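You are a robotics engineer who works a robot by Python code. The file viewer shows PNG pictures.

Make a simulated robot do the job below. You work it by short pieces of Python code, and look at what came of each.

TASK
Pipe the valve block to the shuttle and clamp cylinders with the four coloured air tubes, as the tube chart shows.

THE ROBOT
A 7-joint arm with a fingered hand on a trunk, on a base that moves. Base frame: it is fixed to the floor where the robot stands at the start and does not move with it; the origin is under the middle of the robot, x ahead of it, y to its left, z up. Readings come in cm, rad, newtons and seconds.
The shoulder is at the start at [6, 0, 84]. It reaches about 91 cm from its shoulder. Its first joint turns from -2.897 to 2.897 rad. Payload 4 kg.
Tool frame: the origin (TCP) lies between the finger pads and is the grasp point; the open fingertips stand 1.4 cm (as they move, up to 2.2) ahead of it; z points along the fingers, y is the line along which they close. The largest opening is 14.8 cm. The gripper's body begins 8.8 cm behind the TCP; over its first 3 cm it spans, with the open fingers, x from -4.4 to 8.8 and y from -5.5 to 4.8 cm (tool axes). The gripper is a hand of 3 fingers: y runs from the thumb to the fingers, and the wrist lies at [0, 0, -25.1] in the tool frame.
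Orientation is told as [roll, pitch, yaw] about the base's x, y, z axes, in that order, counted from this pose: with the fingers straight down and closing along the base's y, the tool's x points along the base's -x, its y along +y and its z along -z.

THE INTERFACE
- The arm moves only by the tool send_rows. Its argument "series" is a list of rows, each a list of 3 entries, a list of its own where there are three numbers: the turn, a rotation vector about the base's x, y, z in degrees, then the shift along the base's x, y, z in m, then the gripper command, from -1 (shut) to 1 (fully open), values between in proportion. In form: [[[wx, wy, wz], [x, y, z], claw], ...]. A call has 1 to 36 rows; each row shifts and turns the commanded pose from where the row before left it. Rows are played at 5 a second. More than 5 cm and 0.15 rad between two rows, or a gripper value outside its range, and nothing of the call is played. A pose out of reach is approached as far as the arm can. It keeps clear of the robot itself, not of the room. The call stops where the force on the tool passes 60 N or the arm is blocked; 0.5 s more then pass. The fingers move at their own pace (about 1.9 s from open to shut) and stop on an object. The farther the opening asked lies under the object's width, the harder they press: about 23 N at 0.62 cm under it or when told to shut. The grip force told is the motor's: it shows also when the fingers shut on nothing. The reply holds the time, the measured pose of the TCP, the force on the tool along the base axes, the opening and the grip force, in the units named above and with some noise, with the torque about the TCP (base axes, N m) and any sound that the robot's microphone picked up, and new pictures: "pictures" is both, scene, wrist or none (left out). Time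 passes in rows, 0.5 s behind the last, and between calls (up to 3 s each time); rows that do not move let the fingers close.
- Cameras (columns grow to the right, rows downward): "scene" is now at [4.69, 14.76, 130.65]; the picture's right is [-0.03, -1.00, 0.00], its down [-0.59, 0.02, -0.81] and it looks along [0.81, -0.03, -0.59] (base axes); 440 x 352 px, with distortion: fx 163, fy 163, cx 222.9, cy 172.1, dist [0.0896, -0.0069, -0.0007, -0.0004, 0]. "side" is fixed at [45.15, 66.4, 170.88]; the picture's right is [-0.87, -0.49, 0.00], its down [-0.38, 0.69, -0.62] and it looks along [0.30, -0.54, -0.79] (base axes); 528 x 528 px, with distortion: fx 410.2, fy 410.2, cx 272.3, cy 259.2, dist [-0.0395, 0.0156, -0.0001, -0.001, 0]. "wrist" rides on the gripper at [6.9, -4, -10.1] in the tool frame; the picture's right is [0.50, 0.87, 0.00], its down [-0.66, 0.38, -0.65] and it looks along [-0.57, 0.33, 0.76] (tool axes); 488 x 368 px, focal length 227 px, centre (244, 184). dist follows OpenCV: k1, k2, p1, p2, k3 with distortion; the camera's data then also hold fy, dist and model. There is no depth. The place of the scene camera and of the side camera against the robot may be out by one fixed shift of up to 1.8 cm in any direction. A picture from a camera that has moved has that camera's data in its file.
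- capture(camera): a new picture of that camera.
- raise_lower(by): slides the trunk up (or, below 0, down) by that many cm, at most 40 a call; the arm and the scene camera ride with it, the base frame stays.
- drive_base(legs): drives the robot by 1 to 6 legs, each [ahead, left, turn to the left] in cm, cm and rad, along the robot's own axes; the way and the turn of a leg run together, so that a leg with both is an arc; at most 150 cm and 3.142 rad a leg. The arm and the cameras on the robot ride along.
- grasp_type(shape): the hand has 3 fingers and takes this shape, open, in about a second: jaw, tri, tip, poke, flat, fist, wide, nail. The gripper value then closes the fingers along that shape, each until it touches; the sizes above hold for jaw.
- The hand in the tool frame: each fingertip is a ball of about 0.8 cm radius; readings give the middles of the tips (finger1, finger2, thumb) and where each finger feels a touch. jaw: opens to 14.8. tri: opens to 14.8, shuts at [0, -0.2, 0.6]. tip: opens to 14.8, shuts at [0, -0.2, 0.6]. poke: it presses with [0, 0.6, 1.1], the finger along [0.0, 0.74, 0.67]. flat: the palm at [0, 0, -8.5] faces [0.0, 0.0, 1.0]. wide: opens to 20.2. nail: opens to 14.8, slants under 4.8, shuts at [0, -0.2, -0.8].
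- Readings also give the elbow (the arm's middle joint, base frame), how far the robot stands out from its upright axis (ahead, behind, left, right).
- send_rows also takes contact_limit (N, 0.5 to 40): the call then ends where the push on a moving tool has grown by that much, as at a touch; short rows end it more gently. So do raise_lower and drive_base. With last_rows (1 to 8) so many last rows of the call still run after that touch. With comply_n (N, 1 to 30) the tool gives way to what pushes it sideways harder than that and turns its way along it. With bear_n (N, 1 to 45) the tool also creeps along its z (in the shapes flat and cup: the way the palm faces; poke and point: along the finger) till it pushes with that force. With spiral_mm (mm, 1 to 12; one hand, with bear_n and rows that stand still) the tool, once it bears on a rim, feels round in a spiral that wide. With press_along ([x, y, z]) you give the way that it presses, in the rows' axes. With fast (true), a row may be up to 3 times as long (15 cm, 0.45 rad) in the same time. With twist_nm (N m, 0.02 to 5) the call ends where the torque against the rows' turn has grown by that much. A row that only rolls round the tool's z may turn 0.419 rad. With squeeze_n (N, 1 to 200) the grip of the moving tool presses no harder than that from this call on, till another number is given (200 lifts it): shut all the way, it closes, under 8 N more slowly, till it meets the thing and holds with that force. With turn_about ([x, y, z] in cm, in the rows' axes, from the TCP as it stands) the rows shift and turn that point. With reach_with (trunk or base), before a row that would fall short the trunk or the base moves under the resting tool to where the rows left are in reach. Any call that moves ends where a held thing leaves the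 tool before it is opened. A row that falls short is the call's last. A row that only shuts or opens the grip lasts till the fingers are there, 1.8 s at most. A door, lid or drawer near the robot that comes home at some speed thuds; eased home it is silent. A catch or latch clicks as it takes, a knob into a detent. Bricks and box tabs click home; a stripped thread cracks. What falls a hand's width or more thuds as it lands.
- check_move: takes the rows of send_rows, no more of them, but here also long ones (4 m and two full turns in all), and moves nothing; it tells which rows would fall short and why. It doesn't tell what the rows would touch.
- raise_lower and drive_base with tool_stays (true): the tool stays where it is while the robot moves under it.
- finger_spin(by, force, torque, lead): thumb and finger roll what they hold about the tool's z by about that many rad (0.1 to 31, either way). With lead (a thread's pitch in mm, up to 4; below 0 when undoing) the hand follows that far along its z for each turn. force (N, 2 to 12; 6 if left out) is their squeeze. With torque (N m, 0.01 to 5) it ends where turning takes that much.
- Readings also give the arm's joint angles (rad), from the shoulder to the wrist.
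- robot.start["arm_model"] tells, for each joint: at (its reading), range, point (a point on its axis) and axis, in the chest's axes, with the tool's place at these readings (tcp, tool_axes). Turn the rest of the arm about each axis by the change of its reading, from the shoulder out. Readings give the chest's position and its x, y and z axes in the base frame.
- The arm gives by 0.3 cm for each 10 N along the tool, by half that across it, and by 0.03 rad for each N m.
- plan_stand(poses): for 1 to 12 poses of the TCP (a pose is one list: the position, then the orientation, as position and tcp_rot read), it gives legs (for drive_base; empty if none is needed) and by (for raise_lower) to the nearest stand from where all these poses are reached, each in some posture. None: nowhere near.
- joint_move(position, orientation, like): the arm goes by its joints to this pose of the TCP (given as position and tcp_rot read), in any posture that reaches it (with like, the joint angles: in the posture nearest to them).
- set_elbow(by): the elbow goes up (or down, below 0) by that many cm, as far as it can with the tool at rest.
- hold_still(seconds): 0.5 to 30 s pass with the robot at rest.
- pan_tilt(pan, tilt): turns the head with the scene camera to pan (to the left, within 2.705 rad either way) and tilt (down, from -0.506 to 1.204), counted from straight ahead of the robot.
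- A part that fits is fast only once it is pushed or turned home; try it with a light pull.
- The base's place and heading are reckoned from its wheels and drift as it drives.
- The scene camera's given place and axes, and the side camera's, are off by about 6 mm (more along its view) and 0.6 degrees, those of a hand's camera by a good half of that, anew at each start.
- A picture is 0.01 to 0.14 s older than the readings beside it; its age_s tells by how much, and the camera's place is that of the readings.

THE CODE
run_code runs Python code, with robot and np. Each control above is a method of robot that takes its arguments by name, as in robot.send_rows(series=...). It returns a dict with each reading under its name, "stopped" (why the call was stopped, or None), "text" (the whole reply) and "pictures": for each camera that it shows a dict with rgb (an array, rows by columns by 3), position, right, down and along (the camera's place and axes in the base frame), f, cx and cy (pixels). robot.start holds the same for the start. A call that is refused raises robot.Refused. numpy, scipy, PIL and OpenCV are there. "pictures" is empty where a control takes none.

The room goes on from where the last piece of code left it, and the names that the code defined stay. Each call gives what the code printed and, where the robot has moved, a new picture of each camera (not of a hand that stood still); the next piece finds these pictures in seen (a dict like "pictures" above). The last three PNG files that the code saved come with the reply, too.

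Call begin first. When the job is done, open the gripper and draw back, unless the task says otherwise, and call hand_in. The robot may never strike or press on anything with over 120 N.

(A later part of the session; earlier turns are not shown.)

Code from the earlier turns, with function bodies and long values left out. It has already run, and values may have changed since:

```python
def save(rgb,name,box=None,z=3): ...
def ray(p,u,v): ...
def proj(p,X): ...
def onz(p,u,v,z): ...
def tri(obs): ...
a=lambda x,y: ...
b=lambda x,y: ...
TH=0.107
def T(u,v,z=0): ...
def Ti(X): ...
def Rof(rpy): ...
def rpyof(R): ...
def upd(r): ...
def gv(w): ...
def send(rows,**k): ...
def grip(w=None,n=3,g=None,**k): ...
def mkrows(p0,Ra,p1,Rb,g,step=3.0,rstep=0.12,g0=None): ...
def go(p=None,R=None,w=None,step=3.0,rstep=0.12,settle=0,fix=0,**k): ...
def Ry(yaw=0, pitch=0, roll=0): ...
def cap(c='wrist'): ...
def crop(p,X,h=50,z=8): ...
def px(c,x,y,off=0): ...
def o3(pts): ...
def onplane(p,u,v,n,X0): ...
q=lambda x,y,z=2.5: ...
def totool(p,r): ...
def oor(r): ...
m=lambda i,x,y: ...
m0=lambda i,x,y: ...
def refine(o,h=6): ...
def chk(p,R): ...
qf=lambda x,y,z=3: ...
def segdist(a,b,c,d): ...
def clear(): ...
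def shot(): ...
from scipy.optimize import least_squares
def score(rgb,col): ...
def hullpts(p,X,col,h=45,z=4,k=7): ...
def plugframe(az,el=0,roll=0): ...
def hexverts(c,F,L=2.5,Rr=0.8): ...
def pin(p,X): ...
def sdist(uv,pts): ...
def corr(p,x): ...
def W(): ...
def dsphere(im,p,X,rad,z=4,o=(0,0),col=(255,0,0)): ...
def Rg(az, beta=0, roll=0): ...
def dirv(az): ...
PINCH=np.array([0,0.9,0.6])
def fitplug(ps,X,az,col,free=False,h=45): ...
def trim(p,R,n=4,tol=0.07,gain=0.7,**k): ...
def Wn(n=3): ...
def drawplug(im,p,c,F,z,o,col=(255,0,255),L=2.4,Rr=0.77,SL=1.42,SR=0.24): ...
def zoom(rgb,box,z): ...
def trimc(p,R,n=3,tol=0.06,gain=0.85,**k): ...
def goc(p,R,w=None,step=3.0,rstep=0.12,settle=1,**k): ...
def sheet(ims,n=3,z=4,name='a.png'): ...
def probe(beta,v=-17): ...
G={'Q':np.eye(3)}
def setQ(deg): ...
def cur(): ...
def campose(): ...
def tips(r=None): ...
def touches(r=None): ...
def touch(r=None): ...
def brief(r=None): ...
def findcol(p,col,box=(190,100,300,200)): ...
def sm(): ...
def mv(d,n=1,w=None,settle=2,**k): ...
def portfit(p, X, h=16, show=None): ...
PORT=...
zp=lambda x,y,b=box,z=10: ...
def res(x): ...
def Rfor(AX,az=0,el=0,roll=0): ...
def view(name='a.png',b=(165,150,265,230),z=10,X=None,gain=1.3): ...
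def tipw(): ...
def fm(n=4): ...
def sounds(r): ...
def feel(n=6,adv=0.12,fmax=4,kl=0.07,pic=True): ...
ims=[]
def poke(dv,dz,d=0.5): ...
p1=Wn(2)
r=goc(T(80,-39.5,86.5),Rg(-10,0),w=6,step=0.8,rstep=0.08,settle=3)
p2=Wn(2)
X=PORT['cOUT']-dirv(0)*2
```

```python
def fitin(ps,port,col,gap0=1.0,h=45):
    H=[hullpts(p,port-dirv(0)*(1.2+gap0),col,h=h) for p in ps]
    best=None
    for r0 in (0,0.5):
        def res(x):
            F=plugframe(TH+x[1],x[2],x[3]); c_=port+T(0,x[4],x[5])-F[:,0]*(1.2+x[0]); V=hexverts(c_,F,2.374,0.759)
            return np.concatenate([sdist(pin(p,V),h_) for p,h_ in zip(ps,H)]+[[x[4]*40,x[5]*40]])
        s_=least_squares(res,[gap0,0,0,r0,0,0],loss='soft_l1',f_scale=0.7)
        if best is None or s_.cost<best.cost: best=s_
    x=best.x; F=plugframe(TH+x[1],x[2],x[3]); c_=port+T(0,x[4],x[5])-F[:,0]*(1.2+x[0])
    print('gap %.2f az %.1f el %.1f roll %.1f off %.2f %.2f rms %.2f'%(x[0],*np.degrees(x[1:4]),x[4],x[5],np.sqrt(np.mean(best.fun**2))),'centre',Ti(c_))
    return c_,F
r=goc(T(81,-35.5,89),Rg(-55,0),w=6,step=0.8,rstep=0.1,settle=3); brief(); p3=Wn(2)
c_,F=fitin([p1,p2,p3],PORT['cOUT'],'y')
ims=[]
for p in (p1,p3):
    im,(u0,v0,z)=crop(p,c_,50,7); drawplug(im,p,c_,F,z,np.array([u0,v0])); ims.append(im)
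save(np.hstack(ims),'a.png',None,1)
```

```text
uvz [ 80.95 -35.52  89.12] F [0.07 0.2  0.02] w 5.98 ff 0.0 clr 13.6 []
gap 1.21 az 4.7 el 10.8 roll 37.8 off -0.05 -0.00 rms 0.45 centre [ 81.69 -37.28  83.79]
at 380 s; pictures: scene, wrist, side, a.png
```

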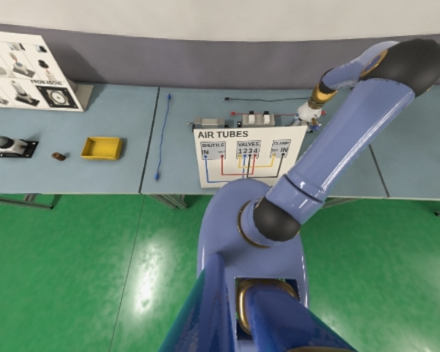

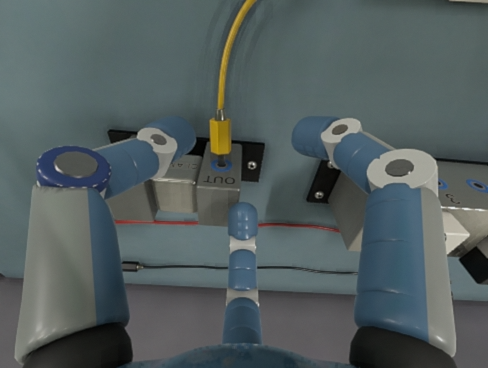

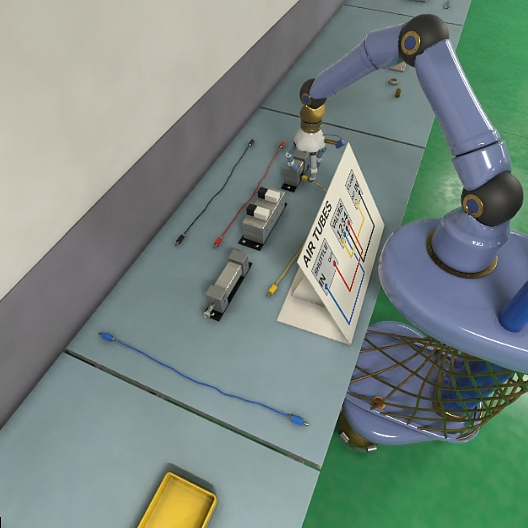

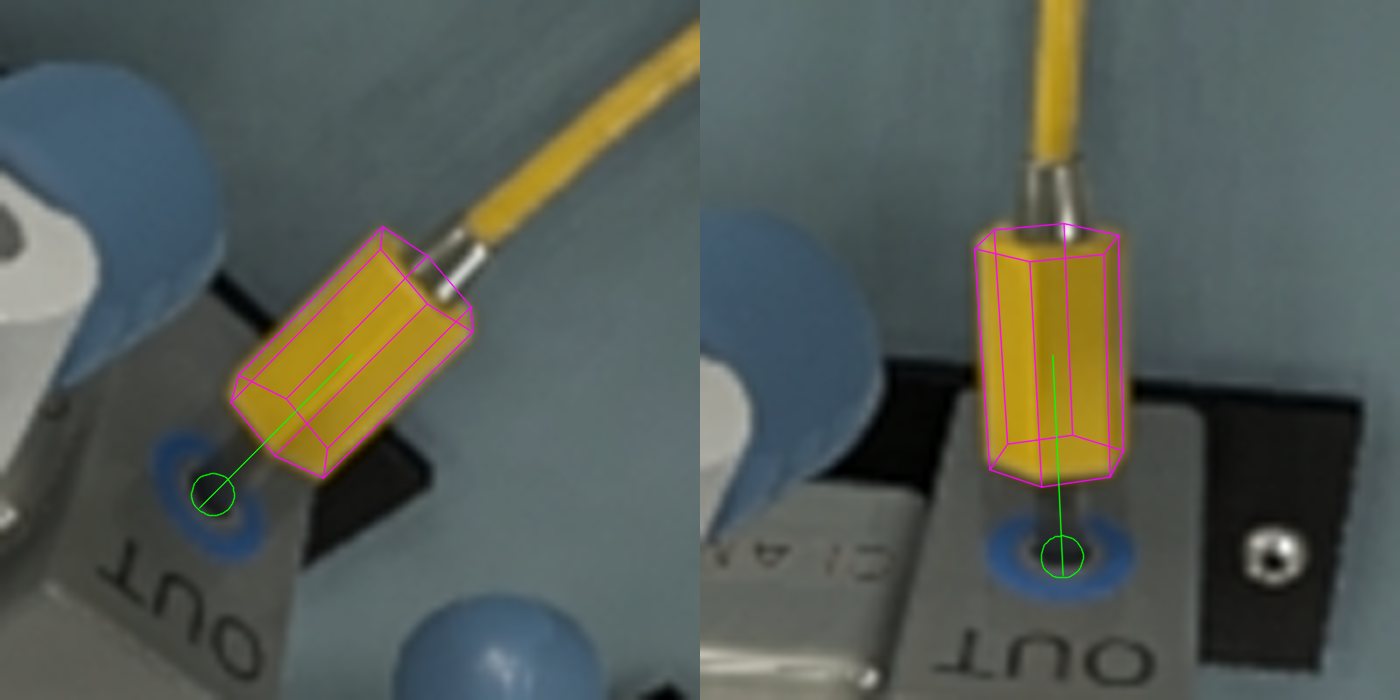

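```python
pp=c_-F[:,0]*0.4+[0,0,-0.2]
R=Rg(3-15,0); tgt=pp-R@PINCH
r=goc(tgt+[0,0,3.5],R,w=4.0,step=0.8,rstep=0.1,settle=2,contact_limit=4); trimc(tgt+[0,0,3.5],R); ims=[sm()]
r=goc(tgt+[0,0,1.2],R,step=0.4,contact_limit=2.5,settle=2); ims.append(sm())
r=goc(tgt,R,step=0.25,contact_limit=2.5,settle=2); brief(); touch(); print(Ti(tgt),Ti(campose()[0])); ims.append(sm())
sheet(ims,3,4)
```

```text
uvz [ 80.5  -37.02  84.1 ] F [-0.33  0.12 -0.09] w 4.1 ff 0.0 clr 12.2 []
   tips [[0.0, -2.69, 0.45], [2.43, 1.4, 0.59], [-2.48, 1.4, 0.56]] touch [None, None, None]
[ 80.42 -37.12  84.12] [ 80.4  -37.1   84.05]
at 387 s; pictures: scene, wrist, side, a.png
```

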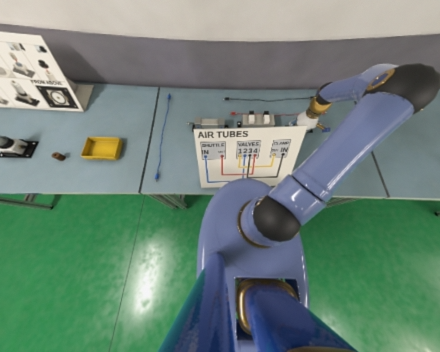

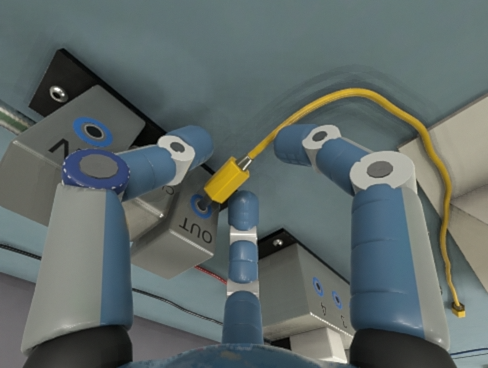

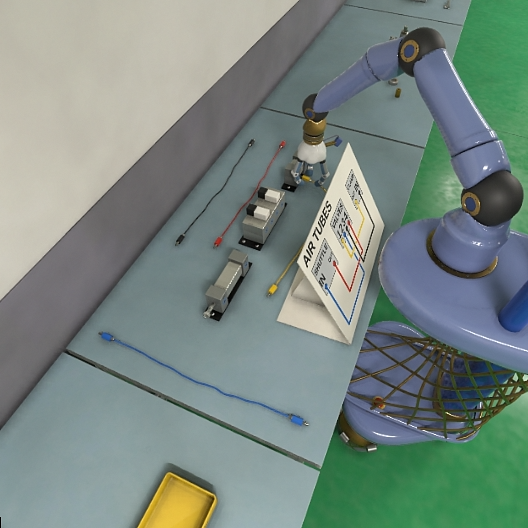

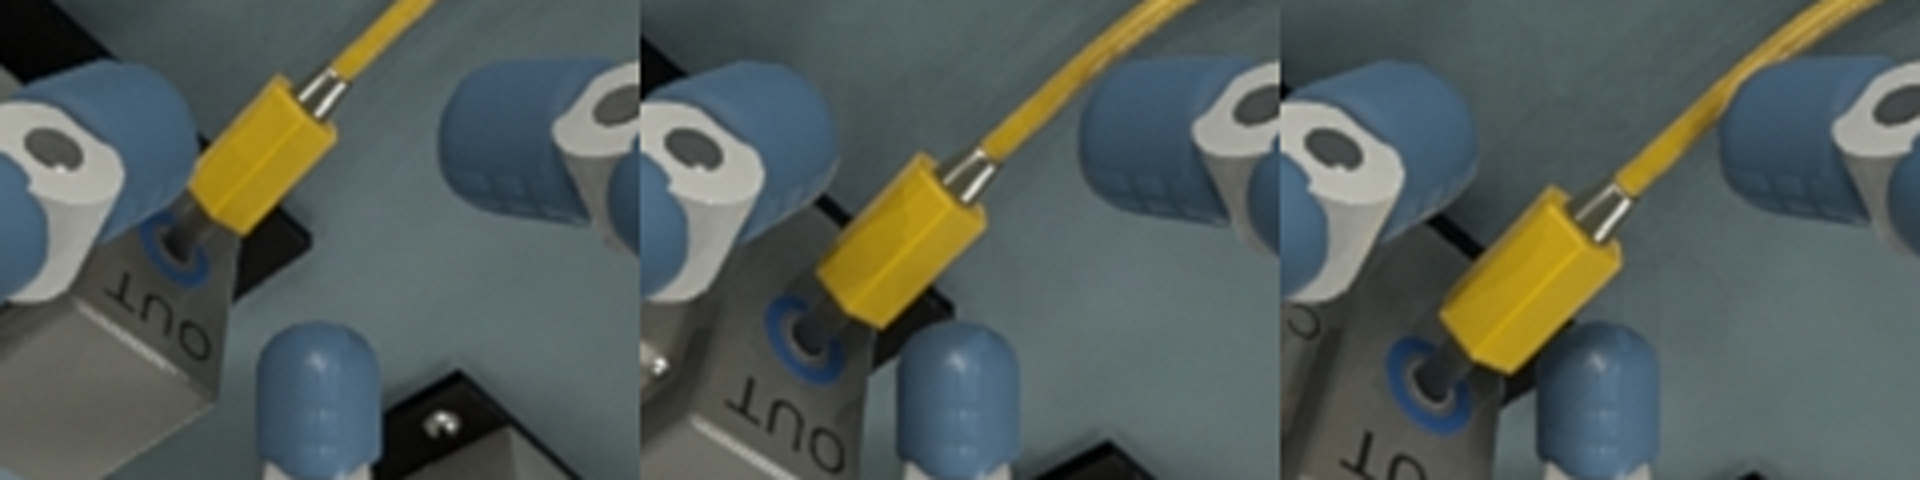

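```python
ims=[]
r=grip(2.7,n=3,squeeze_n=6); touch(); ims.append(sm())
r=grip(0.5,n=6,squeeze_n=6); brief(); touch(); ims.append(sm())
r=mv(T(0.1,0.15,0.5),3,settle=4); brief(); touch(); ims.append(sm())
sheet(ims,3,4)
```

```text
tips [[-0.01, -2.02, 0.56], [1.85, 0.99, 0.58], [-1.85, 1.04, 0.61]] touch [None, None, None]
uvz [ 80.5  -37.02  84.1 ] F [ 0.08 -0.15  0.06] w 0.44 ff 0.0 clr 12.2 []
   tips [[0.01, -1.09, 0.63], [0.85, 0.55, 0.58], [-0.96, 0.57, 0.59]] touch [None, None, None]
uvz [ 80.65 -36.93  84.61] F [-0.05 -0.19 -0.12] w 0.44 ff 0.0 clr 12.5 []
   tips [[0.01, -1.09, 0.63], [0.85, 0.55, 0.58], [-0.96, 0.57, 0.59]] touch [None, None, None]
at 392 s; pictures: scene, wrist, side, a.png
```

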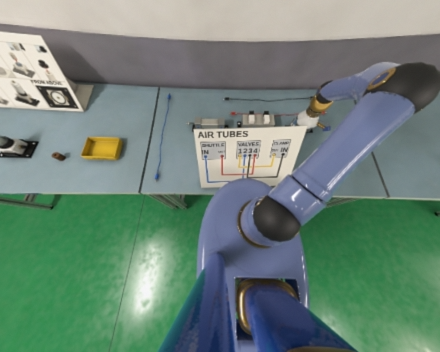

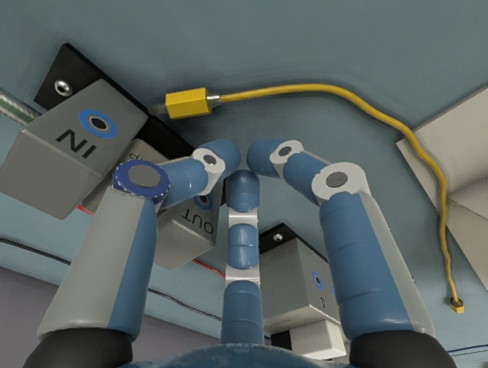

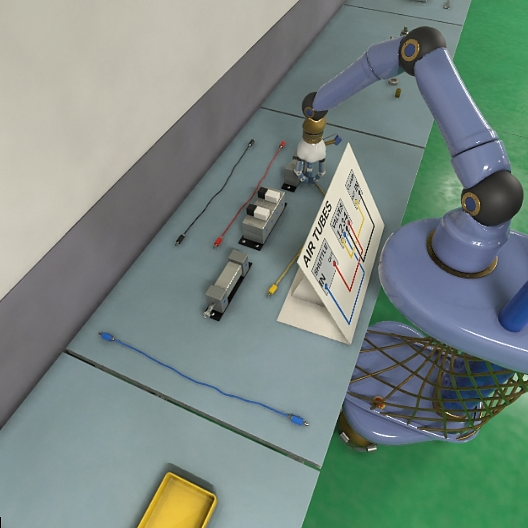

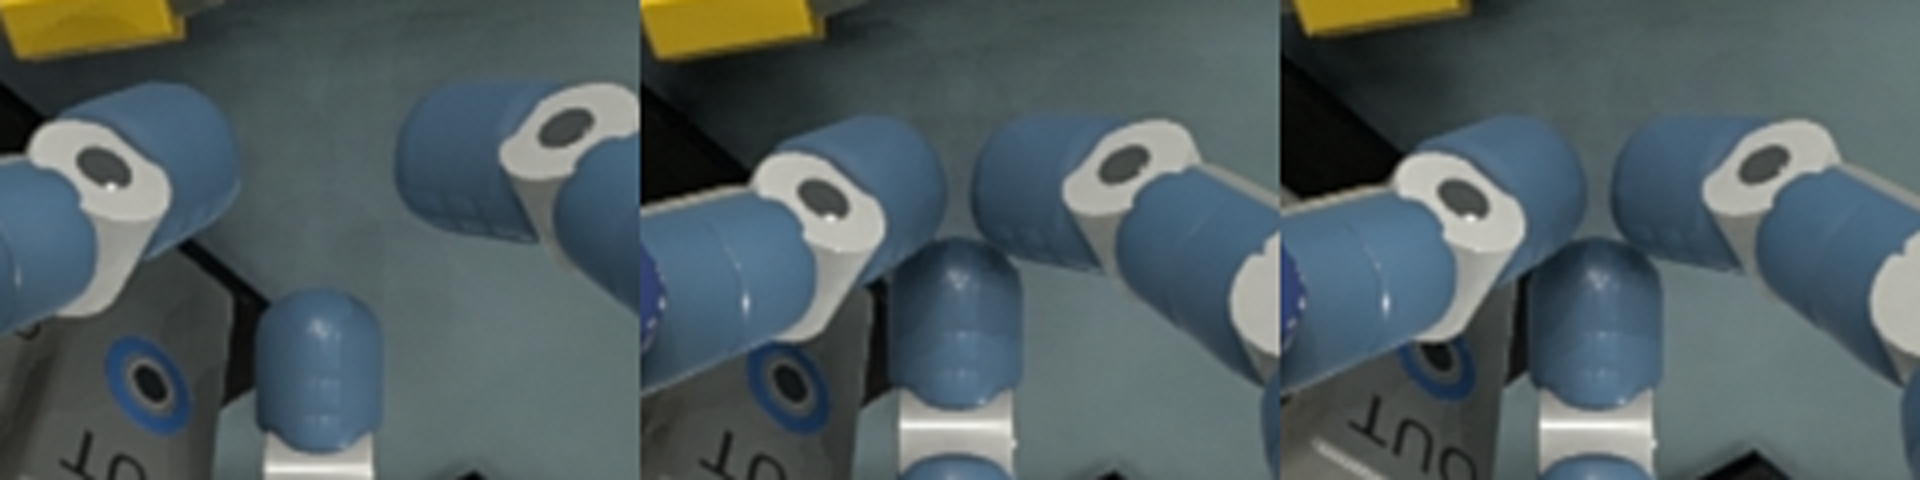

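```python
r=goc(T(78,-39,87),Rg(-50,0),w=5,step=0.8,rstep=0.1,settle=3); brief()
p=W(); c,az=fitplug([p],findcol(p,'y',(170,60,320,200)),-45,'y')
save(p['rgb'],'a.png',None,2)
```

```text
uvz [ 77.96 -39.08  87.18] F [ 0.07 -0.15 -0.24] w 5.1 ff 0.0 clr 13.2 []
plug [ 81.41 -41.18  80.75] az -33.0 el 0.0 roll -3.0 rms 0.38
at 394 s; pictures: scene, wrist, side, a.png
```

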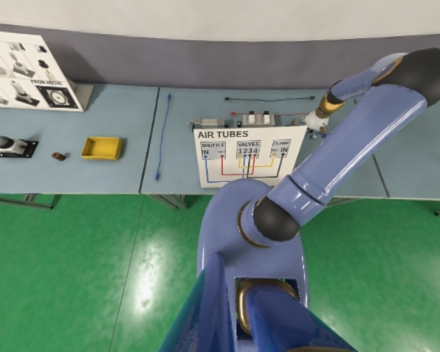

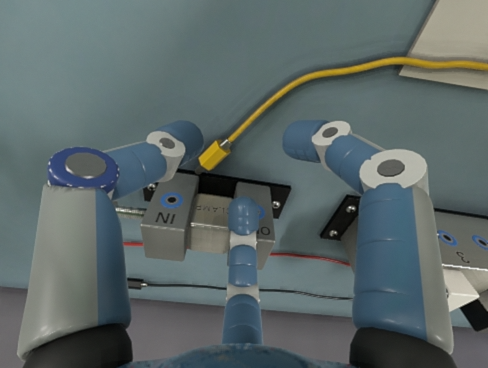

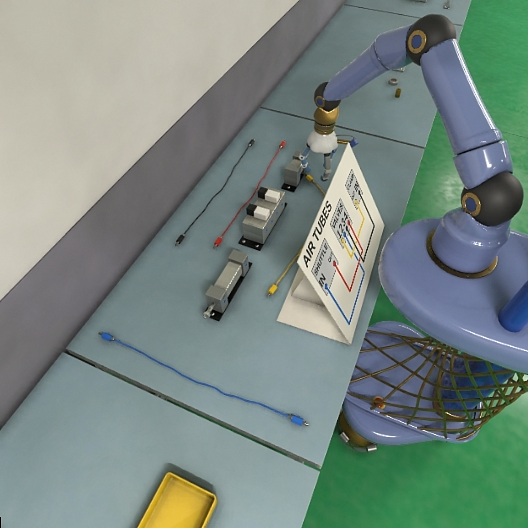

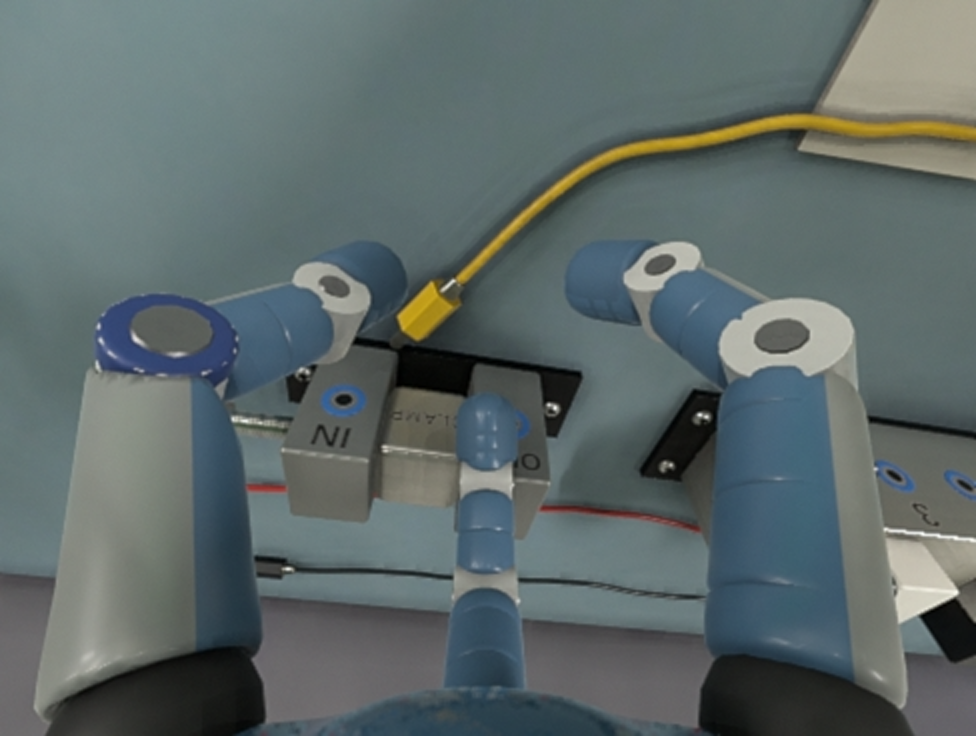

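```python
for x,y in [(462,278),(530,210),(620,153),(720,136),(800,122),(970,130)]: print(Ti(onz(p,*q(x,y,2),80.25)))
R=Rg(-50,0)
r=goc(T(77.5,-34.8,84),R,w=0.3,step=1,settle=3)
r=goc(T(77.5,-34.8,81.58),R,step=0.3,settle=2,contact_limit=2.5); brief()
r=mv(T(-6.5,-3.5,0),15,contact_limit=5); brief()
r=mv([0,0,3],3)
r=goc(T(76,-38.5,86),Rg(-40,0),w=5,step=1,settle=3)
p=W(); c,az=fitplug([p],findcol(p,'y',(170,60,320,200)),-35,'y')
save(p['rgb'],'a.png',None,2)
```

```text
[ 79.94 -39.95  80.25]
[ 76.62 -37.86  80.25]
[ 74.11 -35.28  80.25]
[ 72.98 -32.16  80.25]
[ 72.1  -29.77  80.25]
[ 71.29 -24.04  80.25]
uvz [ 77.54 -34.91  81.62] F [-0.35 -0.32 -0.43] w 0.25 ff 0.0 clr 8.7 []
uvz [ 70.89 -38.39  81.51] F [-0.07  0.29  0.  ] w 0.25 ff 0.0 clr 8.9 []
plug [ 75.76 -44.69  80.75] az -37.5 el 0.0 roll -3.8 rms 0.45
at 405 s; pictures: scene, wrist, side, a.png
```

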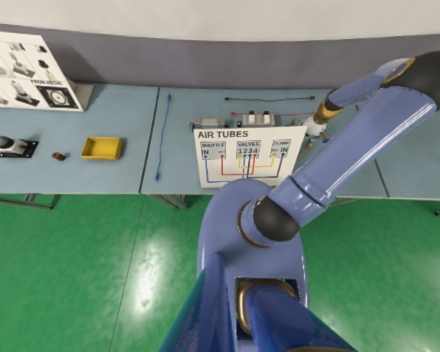

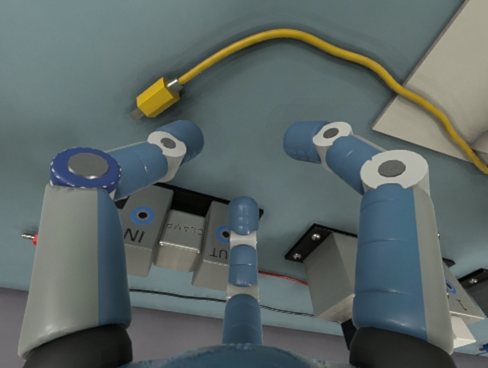

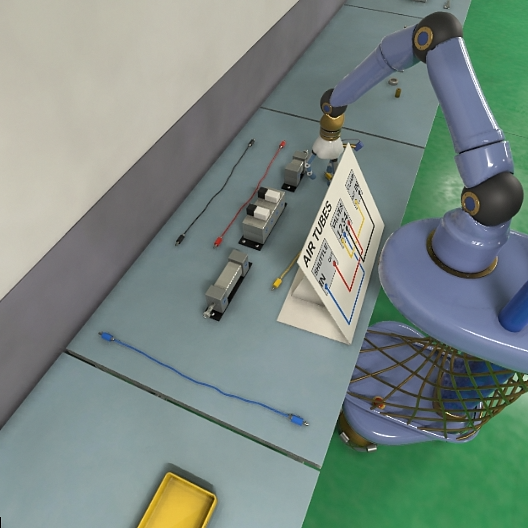

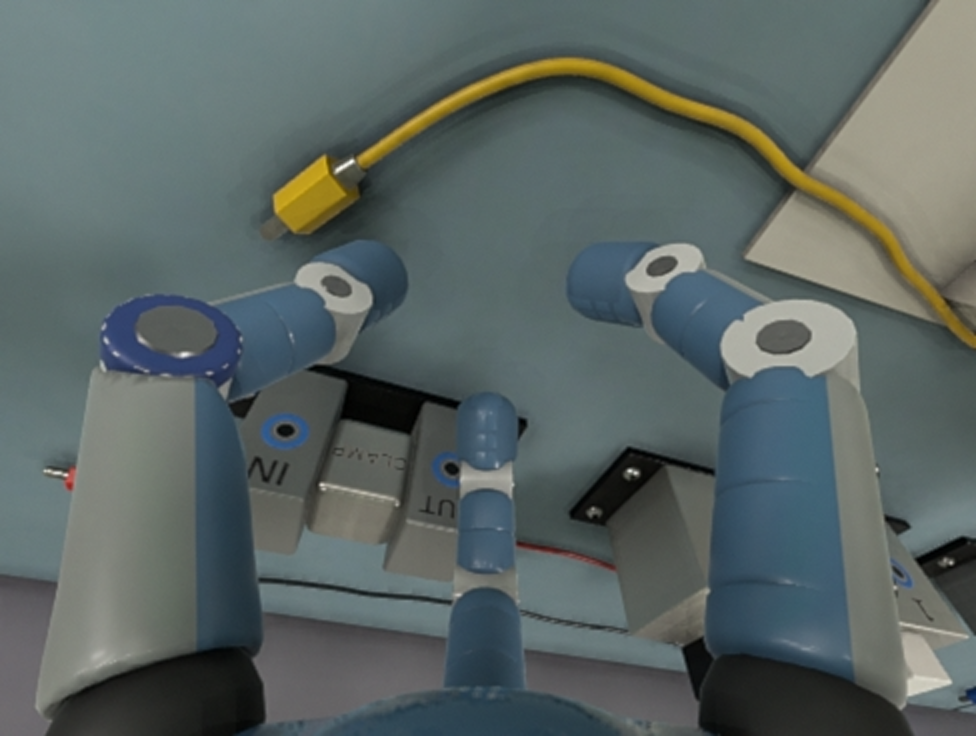

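```python
setQ(0)
def pick(c,az,phi,back=0.0,sq=5,press=0.2,w0=3.4,beta=0,roll=0):
    sgn=1 if abs(G['Q'][0,0]-1)<1e-6 else -1
    pp=c-back*dirv(az); pp[2]=80.97
    R=Rg(az+sgn*phi,beta,roll); tgt=pp-R@PINCH
    r=goc(tgt+[0,0,2.0],R,w=w0,step=0.8,rstep=0.1,settle=2,contact_limit=4); trimc(tgt+[0,0,2.0],R,n=2)
    r=goc(tgt,R,step=0.3,contact_limit=2.5,settle=2); trimc(tgt,R,n=1); brief(); print('   aim',Ti(tgt),'at',Ti(campose()[0]))
    return tgt,R
r=goc(T(75,-44,86),Rg(-12),w=5,step=1,settle=3); p=W(); c,az=fitplug([p],c,az,'y')
tgt,R=pick(c,az,25); ims=[sm()]
r=grip(2.5,n=3,squeeze_n=5); touch(); ims.append(sm())
r=mv([0,0,-0.15],1,w=1.9,settle=3); brief(); touch(); ims.append(sm())
r=grip(0.8,n=4); brief(); touch(); ims.append(sm())
for dz in (0.7,3):
    r=mv([0,0,dz],4); brief(); touch(); ims.append(sm())
sheet(ims,3,4)
```

```text
plug [ 75.71 -44.56  80.75] az -37.7 el 0.0 roll 0.4 rms 0.40
uvz [ 74.79 -44.41  81.59] F [-1.07  0.32 -0.1 ] w 3.48 ff 0.1 clr 13.2 []
   aim [ 74.84 -44.36  81.57] at [ 74.78 -44.33  81.5 ]
   tips [[1.78, 0.96, 0.6], [-1.82, 1.04, 0.65], [0.01, -1.97, 0.63]] touch [[1.68, 1.0, 1.51], [-1.64, 1.06, 1.5], None]
uvz [ 74.7  -44.26  81.5 ] F [ 0.86 -0.17  2.99] w 2.04 ff 5.1 clr 13.2 []
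   tips [[1.45, 0.78, 0.45], [-1.45, 0.69, 0.54], [0.07, -1.41, 0.51]] touch [[0.93, 0.63, 0.9], [-0.96, 0.91, 0.8], [0.35, -0.89, 0.55]]
uvz [ 74.68 -44.25  81.47] F [ 0.59 -0.09  2.62] w 2.06 ff 5.1 clr 13.2 []
   tips [[1.45, 0.78, 0.45], [-1.4, 0.62, 0.44], [0.07, -1.41, 0.51]] touch [[0.96, 0.58, 0.83], [-0.88, 0.77, 0.68], [0.26, -0.9, 0.62]]
uvz [ 74.8  -44.21  81.91] F [-0.07 -0.09 -0.26] w 1.62 ff 3.1 clr 13.3 []
   tips [[1.16, 0.58, 0.5], [-1.2, 0.61, 0.39], [-0.03, -1.28, 0.5]] touch [[0.62, 0.54, 0.79], [-0.64, 0.85, 1.1], None]
uvz [ 74.89 -44.1   83.85] F [-0.91 -0.    0.  ] w 1.38 ff 5.1 clr 14.2 ['stopped in row 4: the held thing left the tool; the commanded pose is ']
   tips [[1.05, 0.58, 0.55], [-1.2, 0.61, 0.53], [0.04, -1.07, 0.41]] touch [[0.62, 0.48, 0.98], [-0.69, 0.86, 1.1], None]
at 420 s; pictures: scene, wrist, side, a.png
```

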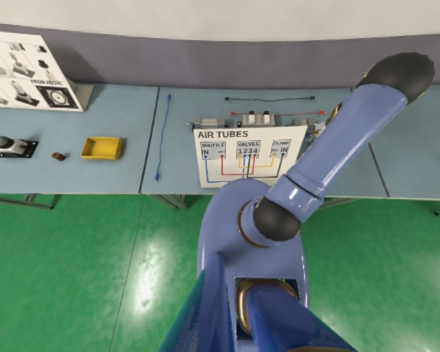

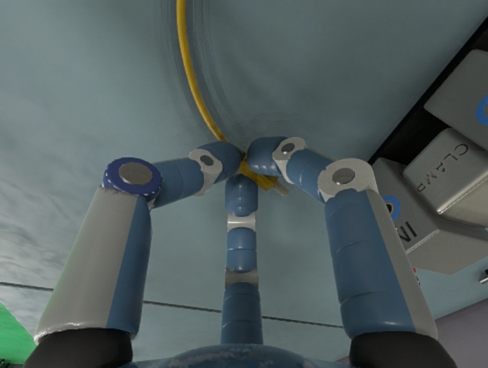

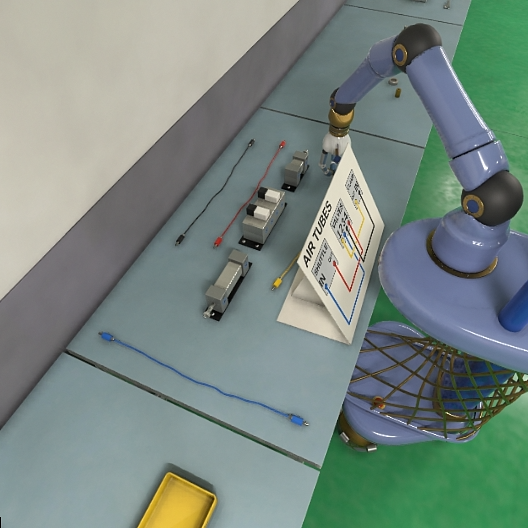

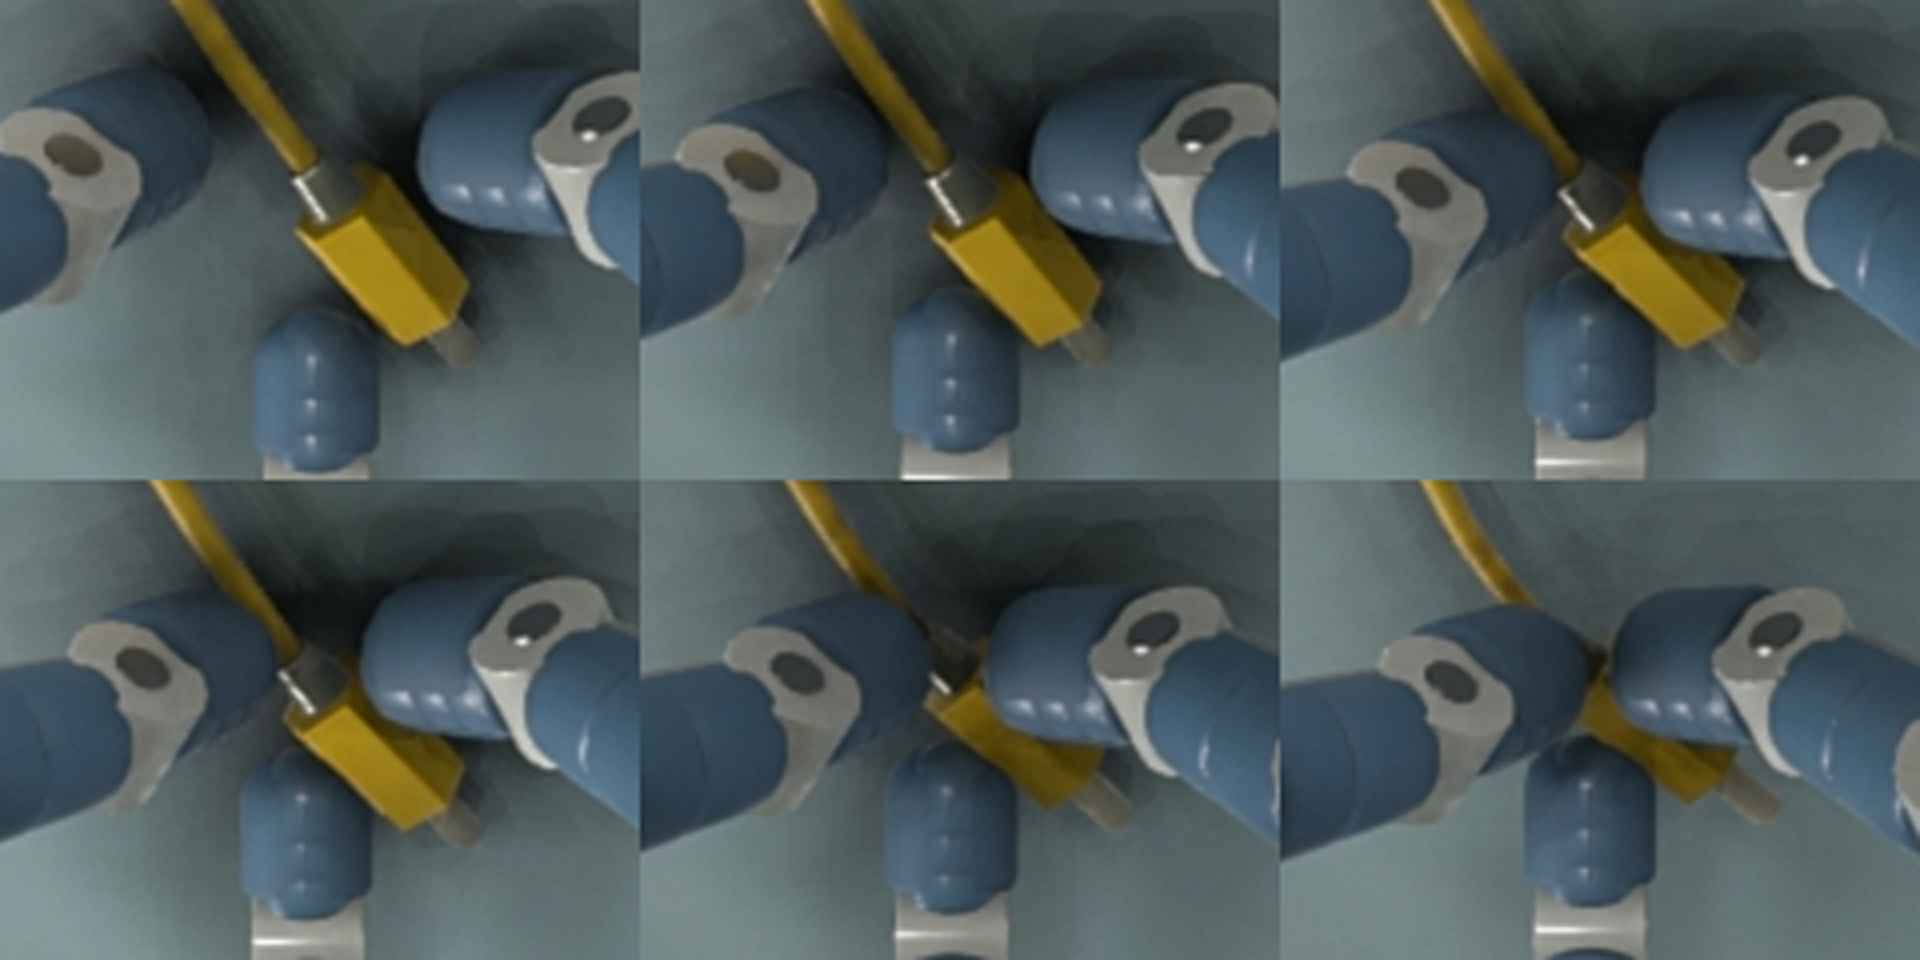

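```python
box=(220,135,320,215)
p=Wn(2); im0=np.clip(zoom(p['rgb'],box,10)*1.6,0,255).astype(np.uint8); im=im0.copy()
drawplug(im,G['CT'],np.array([-0.25,1.1,1.05]),plugframe(np.pi/2+np.radians(10),np.radians(-20),0),10,box[:2])
save(np.hstack([im0,im]),'b.png',None,1); r=upd(robot.hold_still(seconds=0.5)); brief(); touch()
```

```text
uvz [ 74.88 -44.1   83.85] F [-0.08  0.22 -0.55] w 1.37 ff 5.2 clr 14.2 []
   tips [[1.05, 0.58, 0.55], [-1.2, 0.61, 0.53], [0.04, -1.07, 0.41]] touch [[0.58, 0.5, 1.06], [-0.75, 0.81, 1.09], None]
at 421 s; pictures: scene, wrist, side, b.png
```

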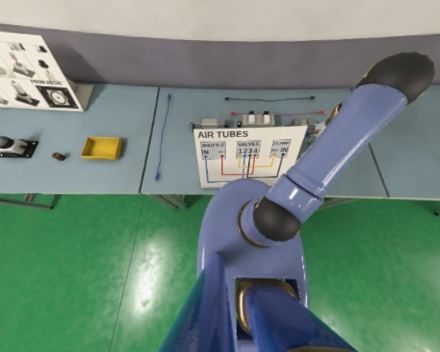

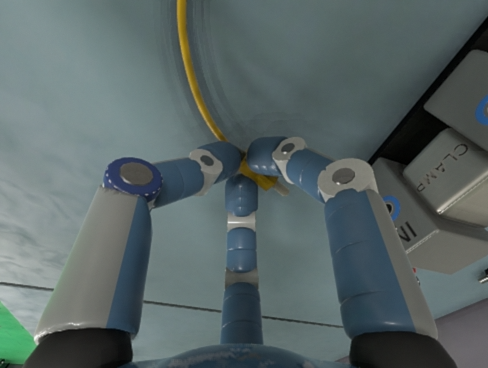

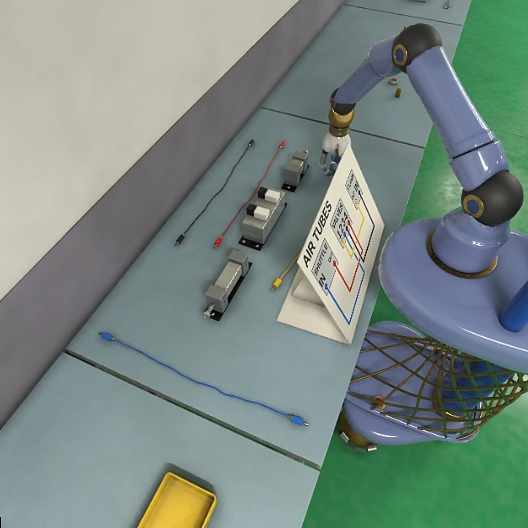

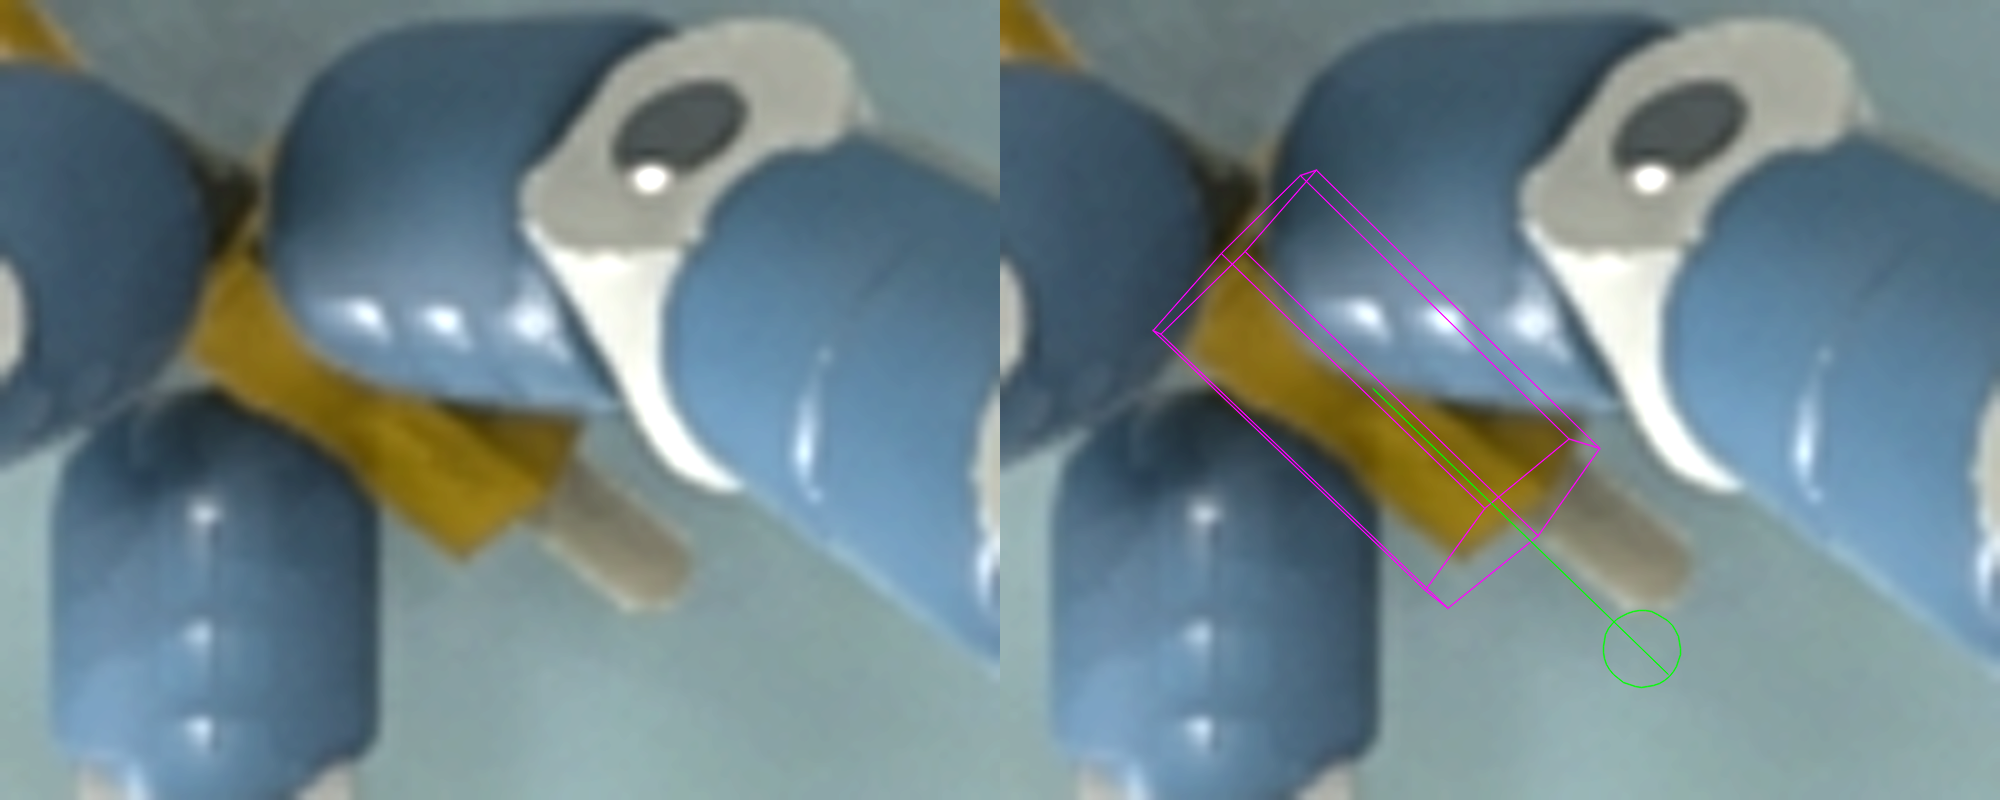

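```python
def fithand(tip,front,rear,edge=(),b=None,x0=None,xc=None,show=None,zc=None):
    b=b or box; CTv=G['CT']; tp=tips(); side=np.argsort(tp[:,1])[1:]
    xc=tp[side,0].mean() if xc is None else xc; yc=tp[side,1].mean()
    def res(x):
        F=plugframe(np.pi/2+x[3],x[4],x[5]); c_=x[:3]; V=pin(CTv,hexverts(c_,F,2.38,.77))
        e=list((pin(CTv,c_+F[:,0]*(1.19+1.45-.25))[0]-zp(*tip,b))*1.5)
        for pts,VV in((front,V[6:]),(rear,V[:6])):
            for q_ in pts:
                d=VV-zp(*q_,b); e+=list(d[np.argmin((d**2).sum(1))])
        if len(edge): e+=list(sdist(V,np.array([zp(*q_,b) for q_ in edge])))
        ax=c_+F[:,0]*((yc-c_[1])/F[1,0])
        return np.r_[e,(ax[0]-xc)*6,(ax[2]-(zc or 1.05))*2]
    sols=[least_squares(res,[0,1.2,1.05,a0,-0.15,r0]) for r0 in(-0.4,0,0.4) for a0 in(-0.15,0.15)]
    s_=min(sols,key=lambda s:s.cost); x=s_.x; F=plugframe(np.pi/2+x[3],x[4],x[5])
    print('c',x[:3],'yaw,el,roll',np.degrees(x[3:]),'rms %.2f'%np.sqrt(np.mean(s_.fun**2)),'tip',x[:3]+F[:,0]*2.64)
    if show is not None:
        im=show.copy(); drawplug(im,CTv,x[:3],F,10,b[:2],SL=1.45); save(im,'a.png',None,0.7)
    return x[:3]+F[:,0]*2.64,F[:,0]
TIP,AX=fithand((650,566),[(463,562),(545,495),(583,428)],[(185,358),(237,255)],[(380,495)],show=im0)
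```

```text
c [-0.32  1.19  1.48] yaw,el,roll [ 8.35 -9.19  6.45] rms 1.16 tip [-0.7   3.77  1.06]
at 421 s; pictures: a.png
```

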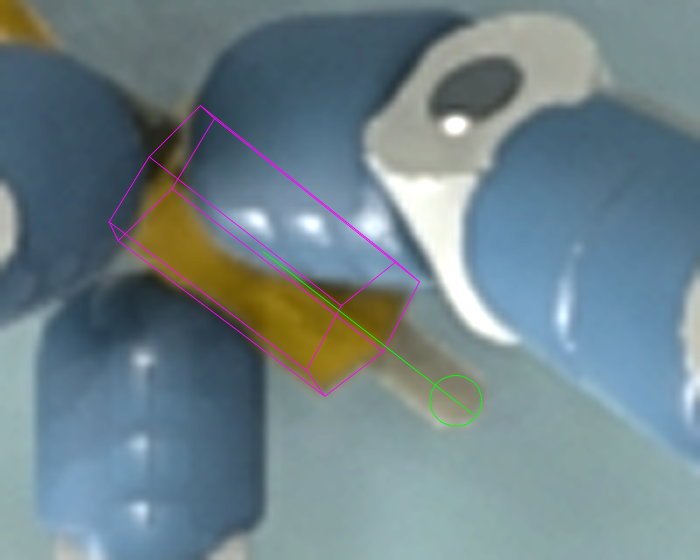

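```python
TIP,AX=fithand((650,566),[(463,562),(545,495),(583,428)],[(237,255)],[(380,495),(420,530)],show=im0)
```

```text
c [-0.19  1.1   1.38] yaw,el,roll [  9.09 -10.4   11.4 ] rms 0.96 tip [-0.6   3.67  0.9 ]
at 421 s; pictures: a.png
```

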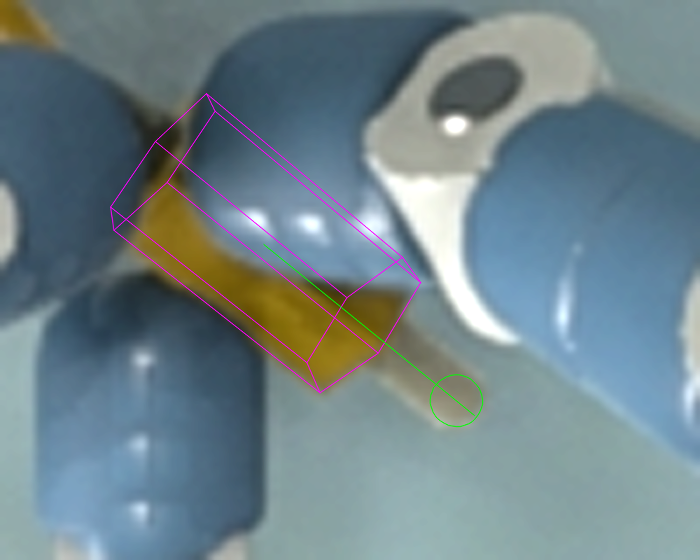

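```python
R=Rfor(AX); tgt=PORT['cOUT']-dirv(0)*1.3-R@TIP
print(Ti(tgt),chk(tgt,R))
r=goc(T(75.5,-40,85.5),R,step=0.5,rstep=0.06,settle=0)
r=goc(tgt-dirv(0)*1.0,R,step=0.5,rstep=0.06,settle=1); 
r=goc(tgt,R,step=0.3,settle=2); trimc(tgt,R,n=1); brief(); touch()
box=(230,145,330,225)
p,im0=view(b=box,X=PORT['cOUT'],gain=1.4)
```

```text
[ 79.26 -37.    85.81] every row is in reach
uvz [ 79.04 -37.03  85.77] F [0.63 0.23 0.3 ] w 1.35 ff 5.0 clr 13.9 ['stopped in row 5: the held thing left the tool; the commanded pose is ']
uvz [ 79.21 -36.88  85.56] F [ 0.91  0.   -0.6 ] w 1.35 ff 4.6 clr 13.9 []
   tips [[1.06, 0.4, 0.55], [-1.2, 0.61, 0.53], [0.04, -1.07, 0.41]] touch [[0.65, 0.57, 1.01], [-0.55, 0.76, 1.07], None]
at 427 s; pictures: scene, wrist, side, a.png
```

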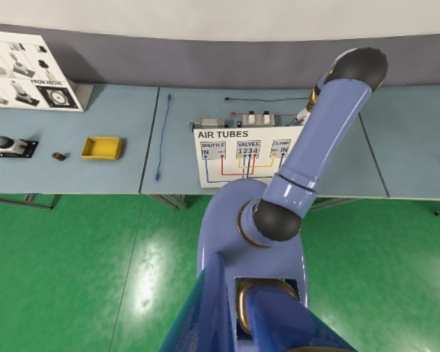

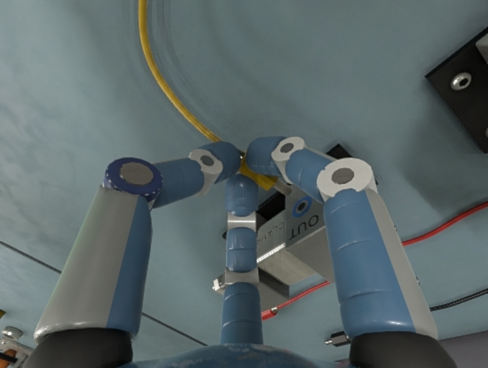

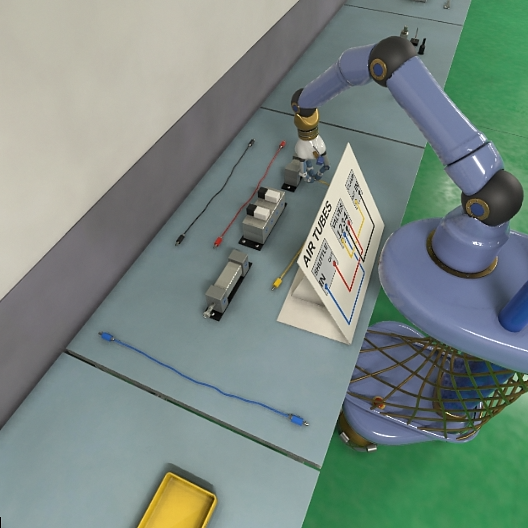

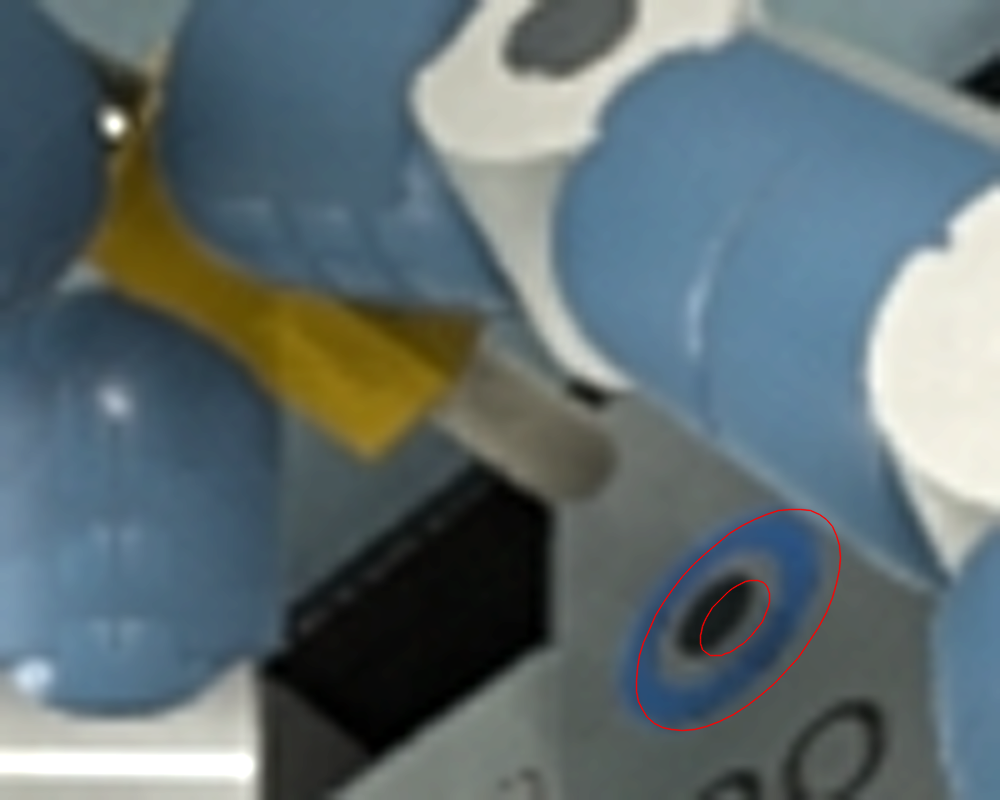

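```python
TIP,AX=fithand((573,460),[(372,462),(447,388),(484,320)],[(140,158)],[(290,400),(330,432)])
def tipworld(p,TIP):
    B=np.stack([p['right'],p['down'],p['along']],1); c_=G['CT']; Bc=np.stack([c_['right'],c_['down'],c_['along']],1)
    return p['position']+B@Bc.T@(TIP-c_['position'])
def offs(p,port,TIP,uv=None):
    if uv is None:
        Xc,rad,e,uv=portfit(p,port); print('   ring r %.2f e %.3f'%(rad,e))
    o,d=ray(p,*uv); X=o+d*((port-o)@d)
    return Ti(X-tipworld(p,TIP))
print(offs(p,PORT['cOUT'],TIP), offs(p,PORT['cOUT'],TIP,zp(718,616,box)))
```

```text
c [-0.19  1.15  1.41] yaw,el,roll [  5.82 -12.2   11.4 ] rms 1.03 tip [-0.45  3.72  0.85]
   ring r 0.87 e 0.009
[ 1.24 -0.11  0.12] [ 1.25 -0.11  0.13]
at 427 s; pictures: none, as the robot has not moved
```

```python
ims=[]; vb=(262,165,322,225)
def stepin(d,dv=0,dz=0,port=None,n=None,settle=4):
    r=mv(T(d,dv,dz),n or max(1,int(abs(d)/0.15)),settle=settle)
    if r['stopped']: print('  ',r['stopped'][:60]); r=upd(robot.hold_still(seconds=0.6))
    F=Ti(r['mean force']); p,im=view(None,vb,5,gain=1.4); ims.append(im)
    s_=''
    if port is not None:
        try: s_=offs(p,port,TIP)
        except Exception as e: pass
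    print('step',(d,dv,dz),'F',F,'w',r['grip_width'],'ff',r['finger_force'],s_,sounds(r),[None if t is None else np.round(t,1).tolist() for t in touches(r)])
    return F
stepin(0.6,-0.11,0.12,PORT['cOUT']); stepin(0.35,port=PORT['cOUT'])
for i in range(4):
    F=stepin(0.15)
    if F[0]<-1.0: break
sheet(ims,6,1)
```

```text
ring r 1.13 e 0.133
step (0.6, -0.11, 0.12) F [ 0.07  0.03 -0.18] w 1.35 ff 4.7 [ 0.72  0.16 -0.37] [] [[0.6, 0.6, 1.0], [-0.6, 0.7, 1.0], None]
   ring r 1.08 e 0.286
step (0.35, 0, 0) F [ 0.15 -0.02 -0.38] w 1.35 ff 5.4 [ 0.28  0.25 -0.29] [] [[0.6, 0.6, 1.0], [-0.6, 0.7, 1.0], None]
step (0.15, 0, 0) F [ 0.07 -0.19 -0.1 ] w 1.35 ff 5.5  [] [[0.7, 0.6, 1.1], [-0.6, 0.7, 1.0], None]
step (0.15, 0, 0) F [-0.04  0.17  0.01] w 1.35 ff 4.9  [] [[0.6, 0.6, 1.1], [-0.6, 0.7, 1.0], None]
step (0.15, 0, 0) F [ 0.1  -0.17 -0.26] w 1.35 ff 5.4  [] [[0.7, 0.7, 1.2], [-0.5, 0.6, 1.0], None]
step (0.15, 0, 0) F [-1.14 -0.2   0.24] w 1.35 ff 5.2  [] [[0.6, 0.5, 1.1], [-0.5, 0.6, 0.9], [0.0, -0.5, 0.9]]
at 435 s; pictures: scene, wrist, side, a.png
```

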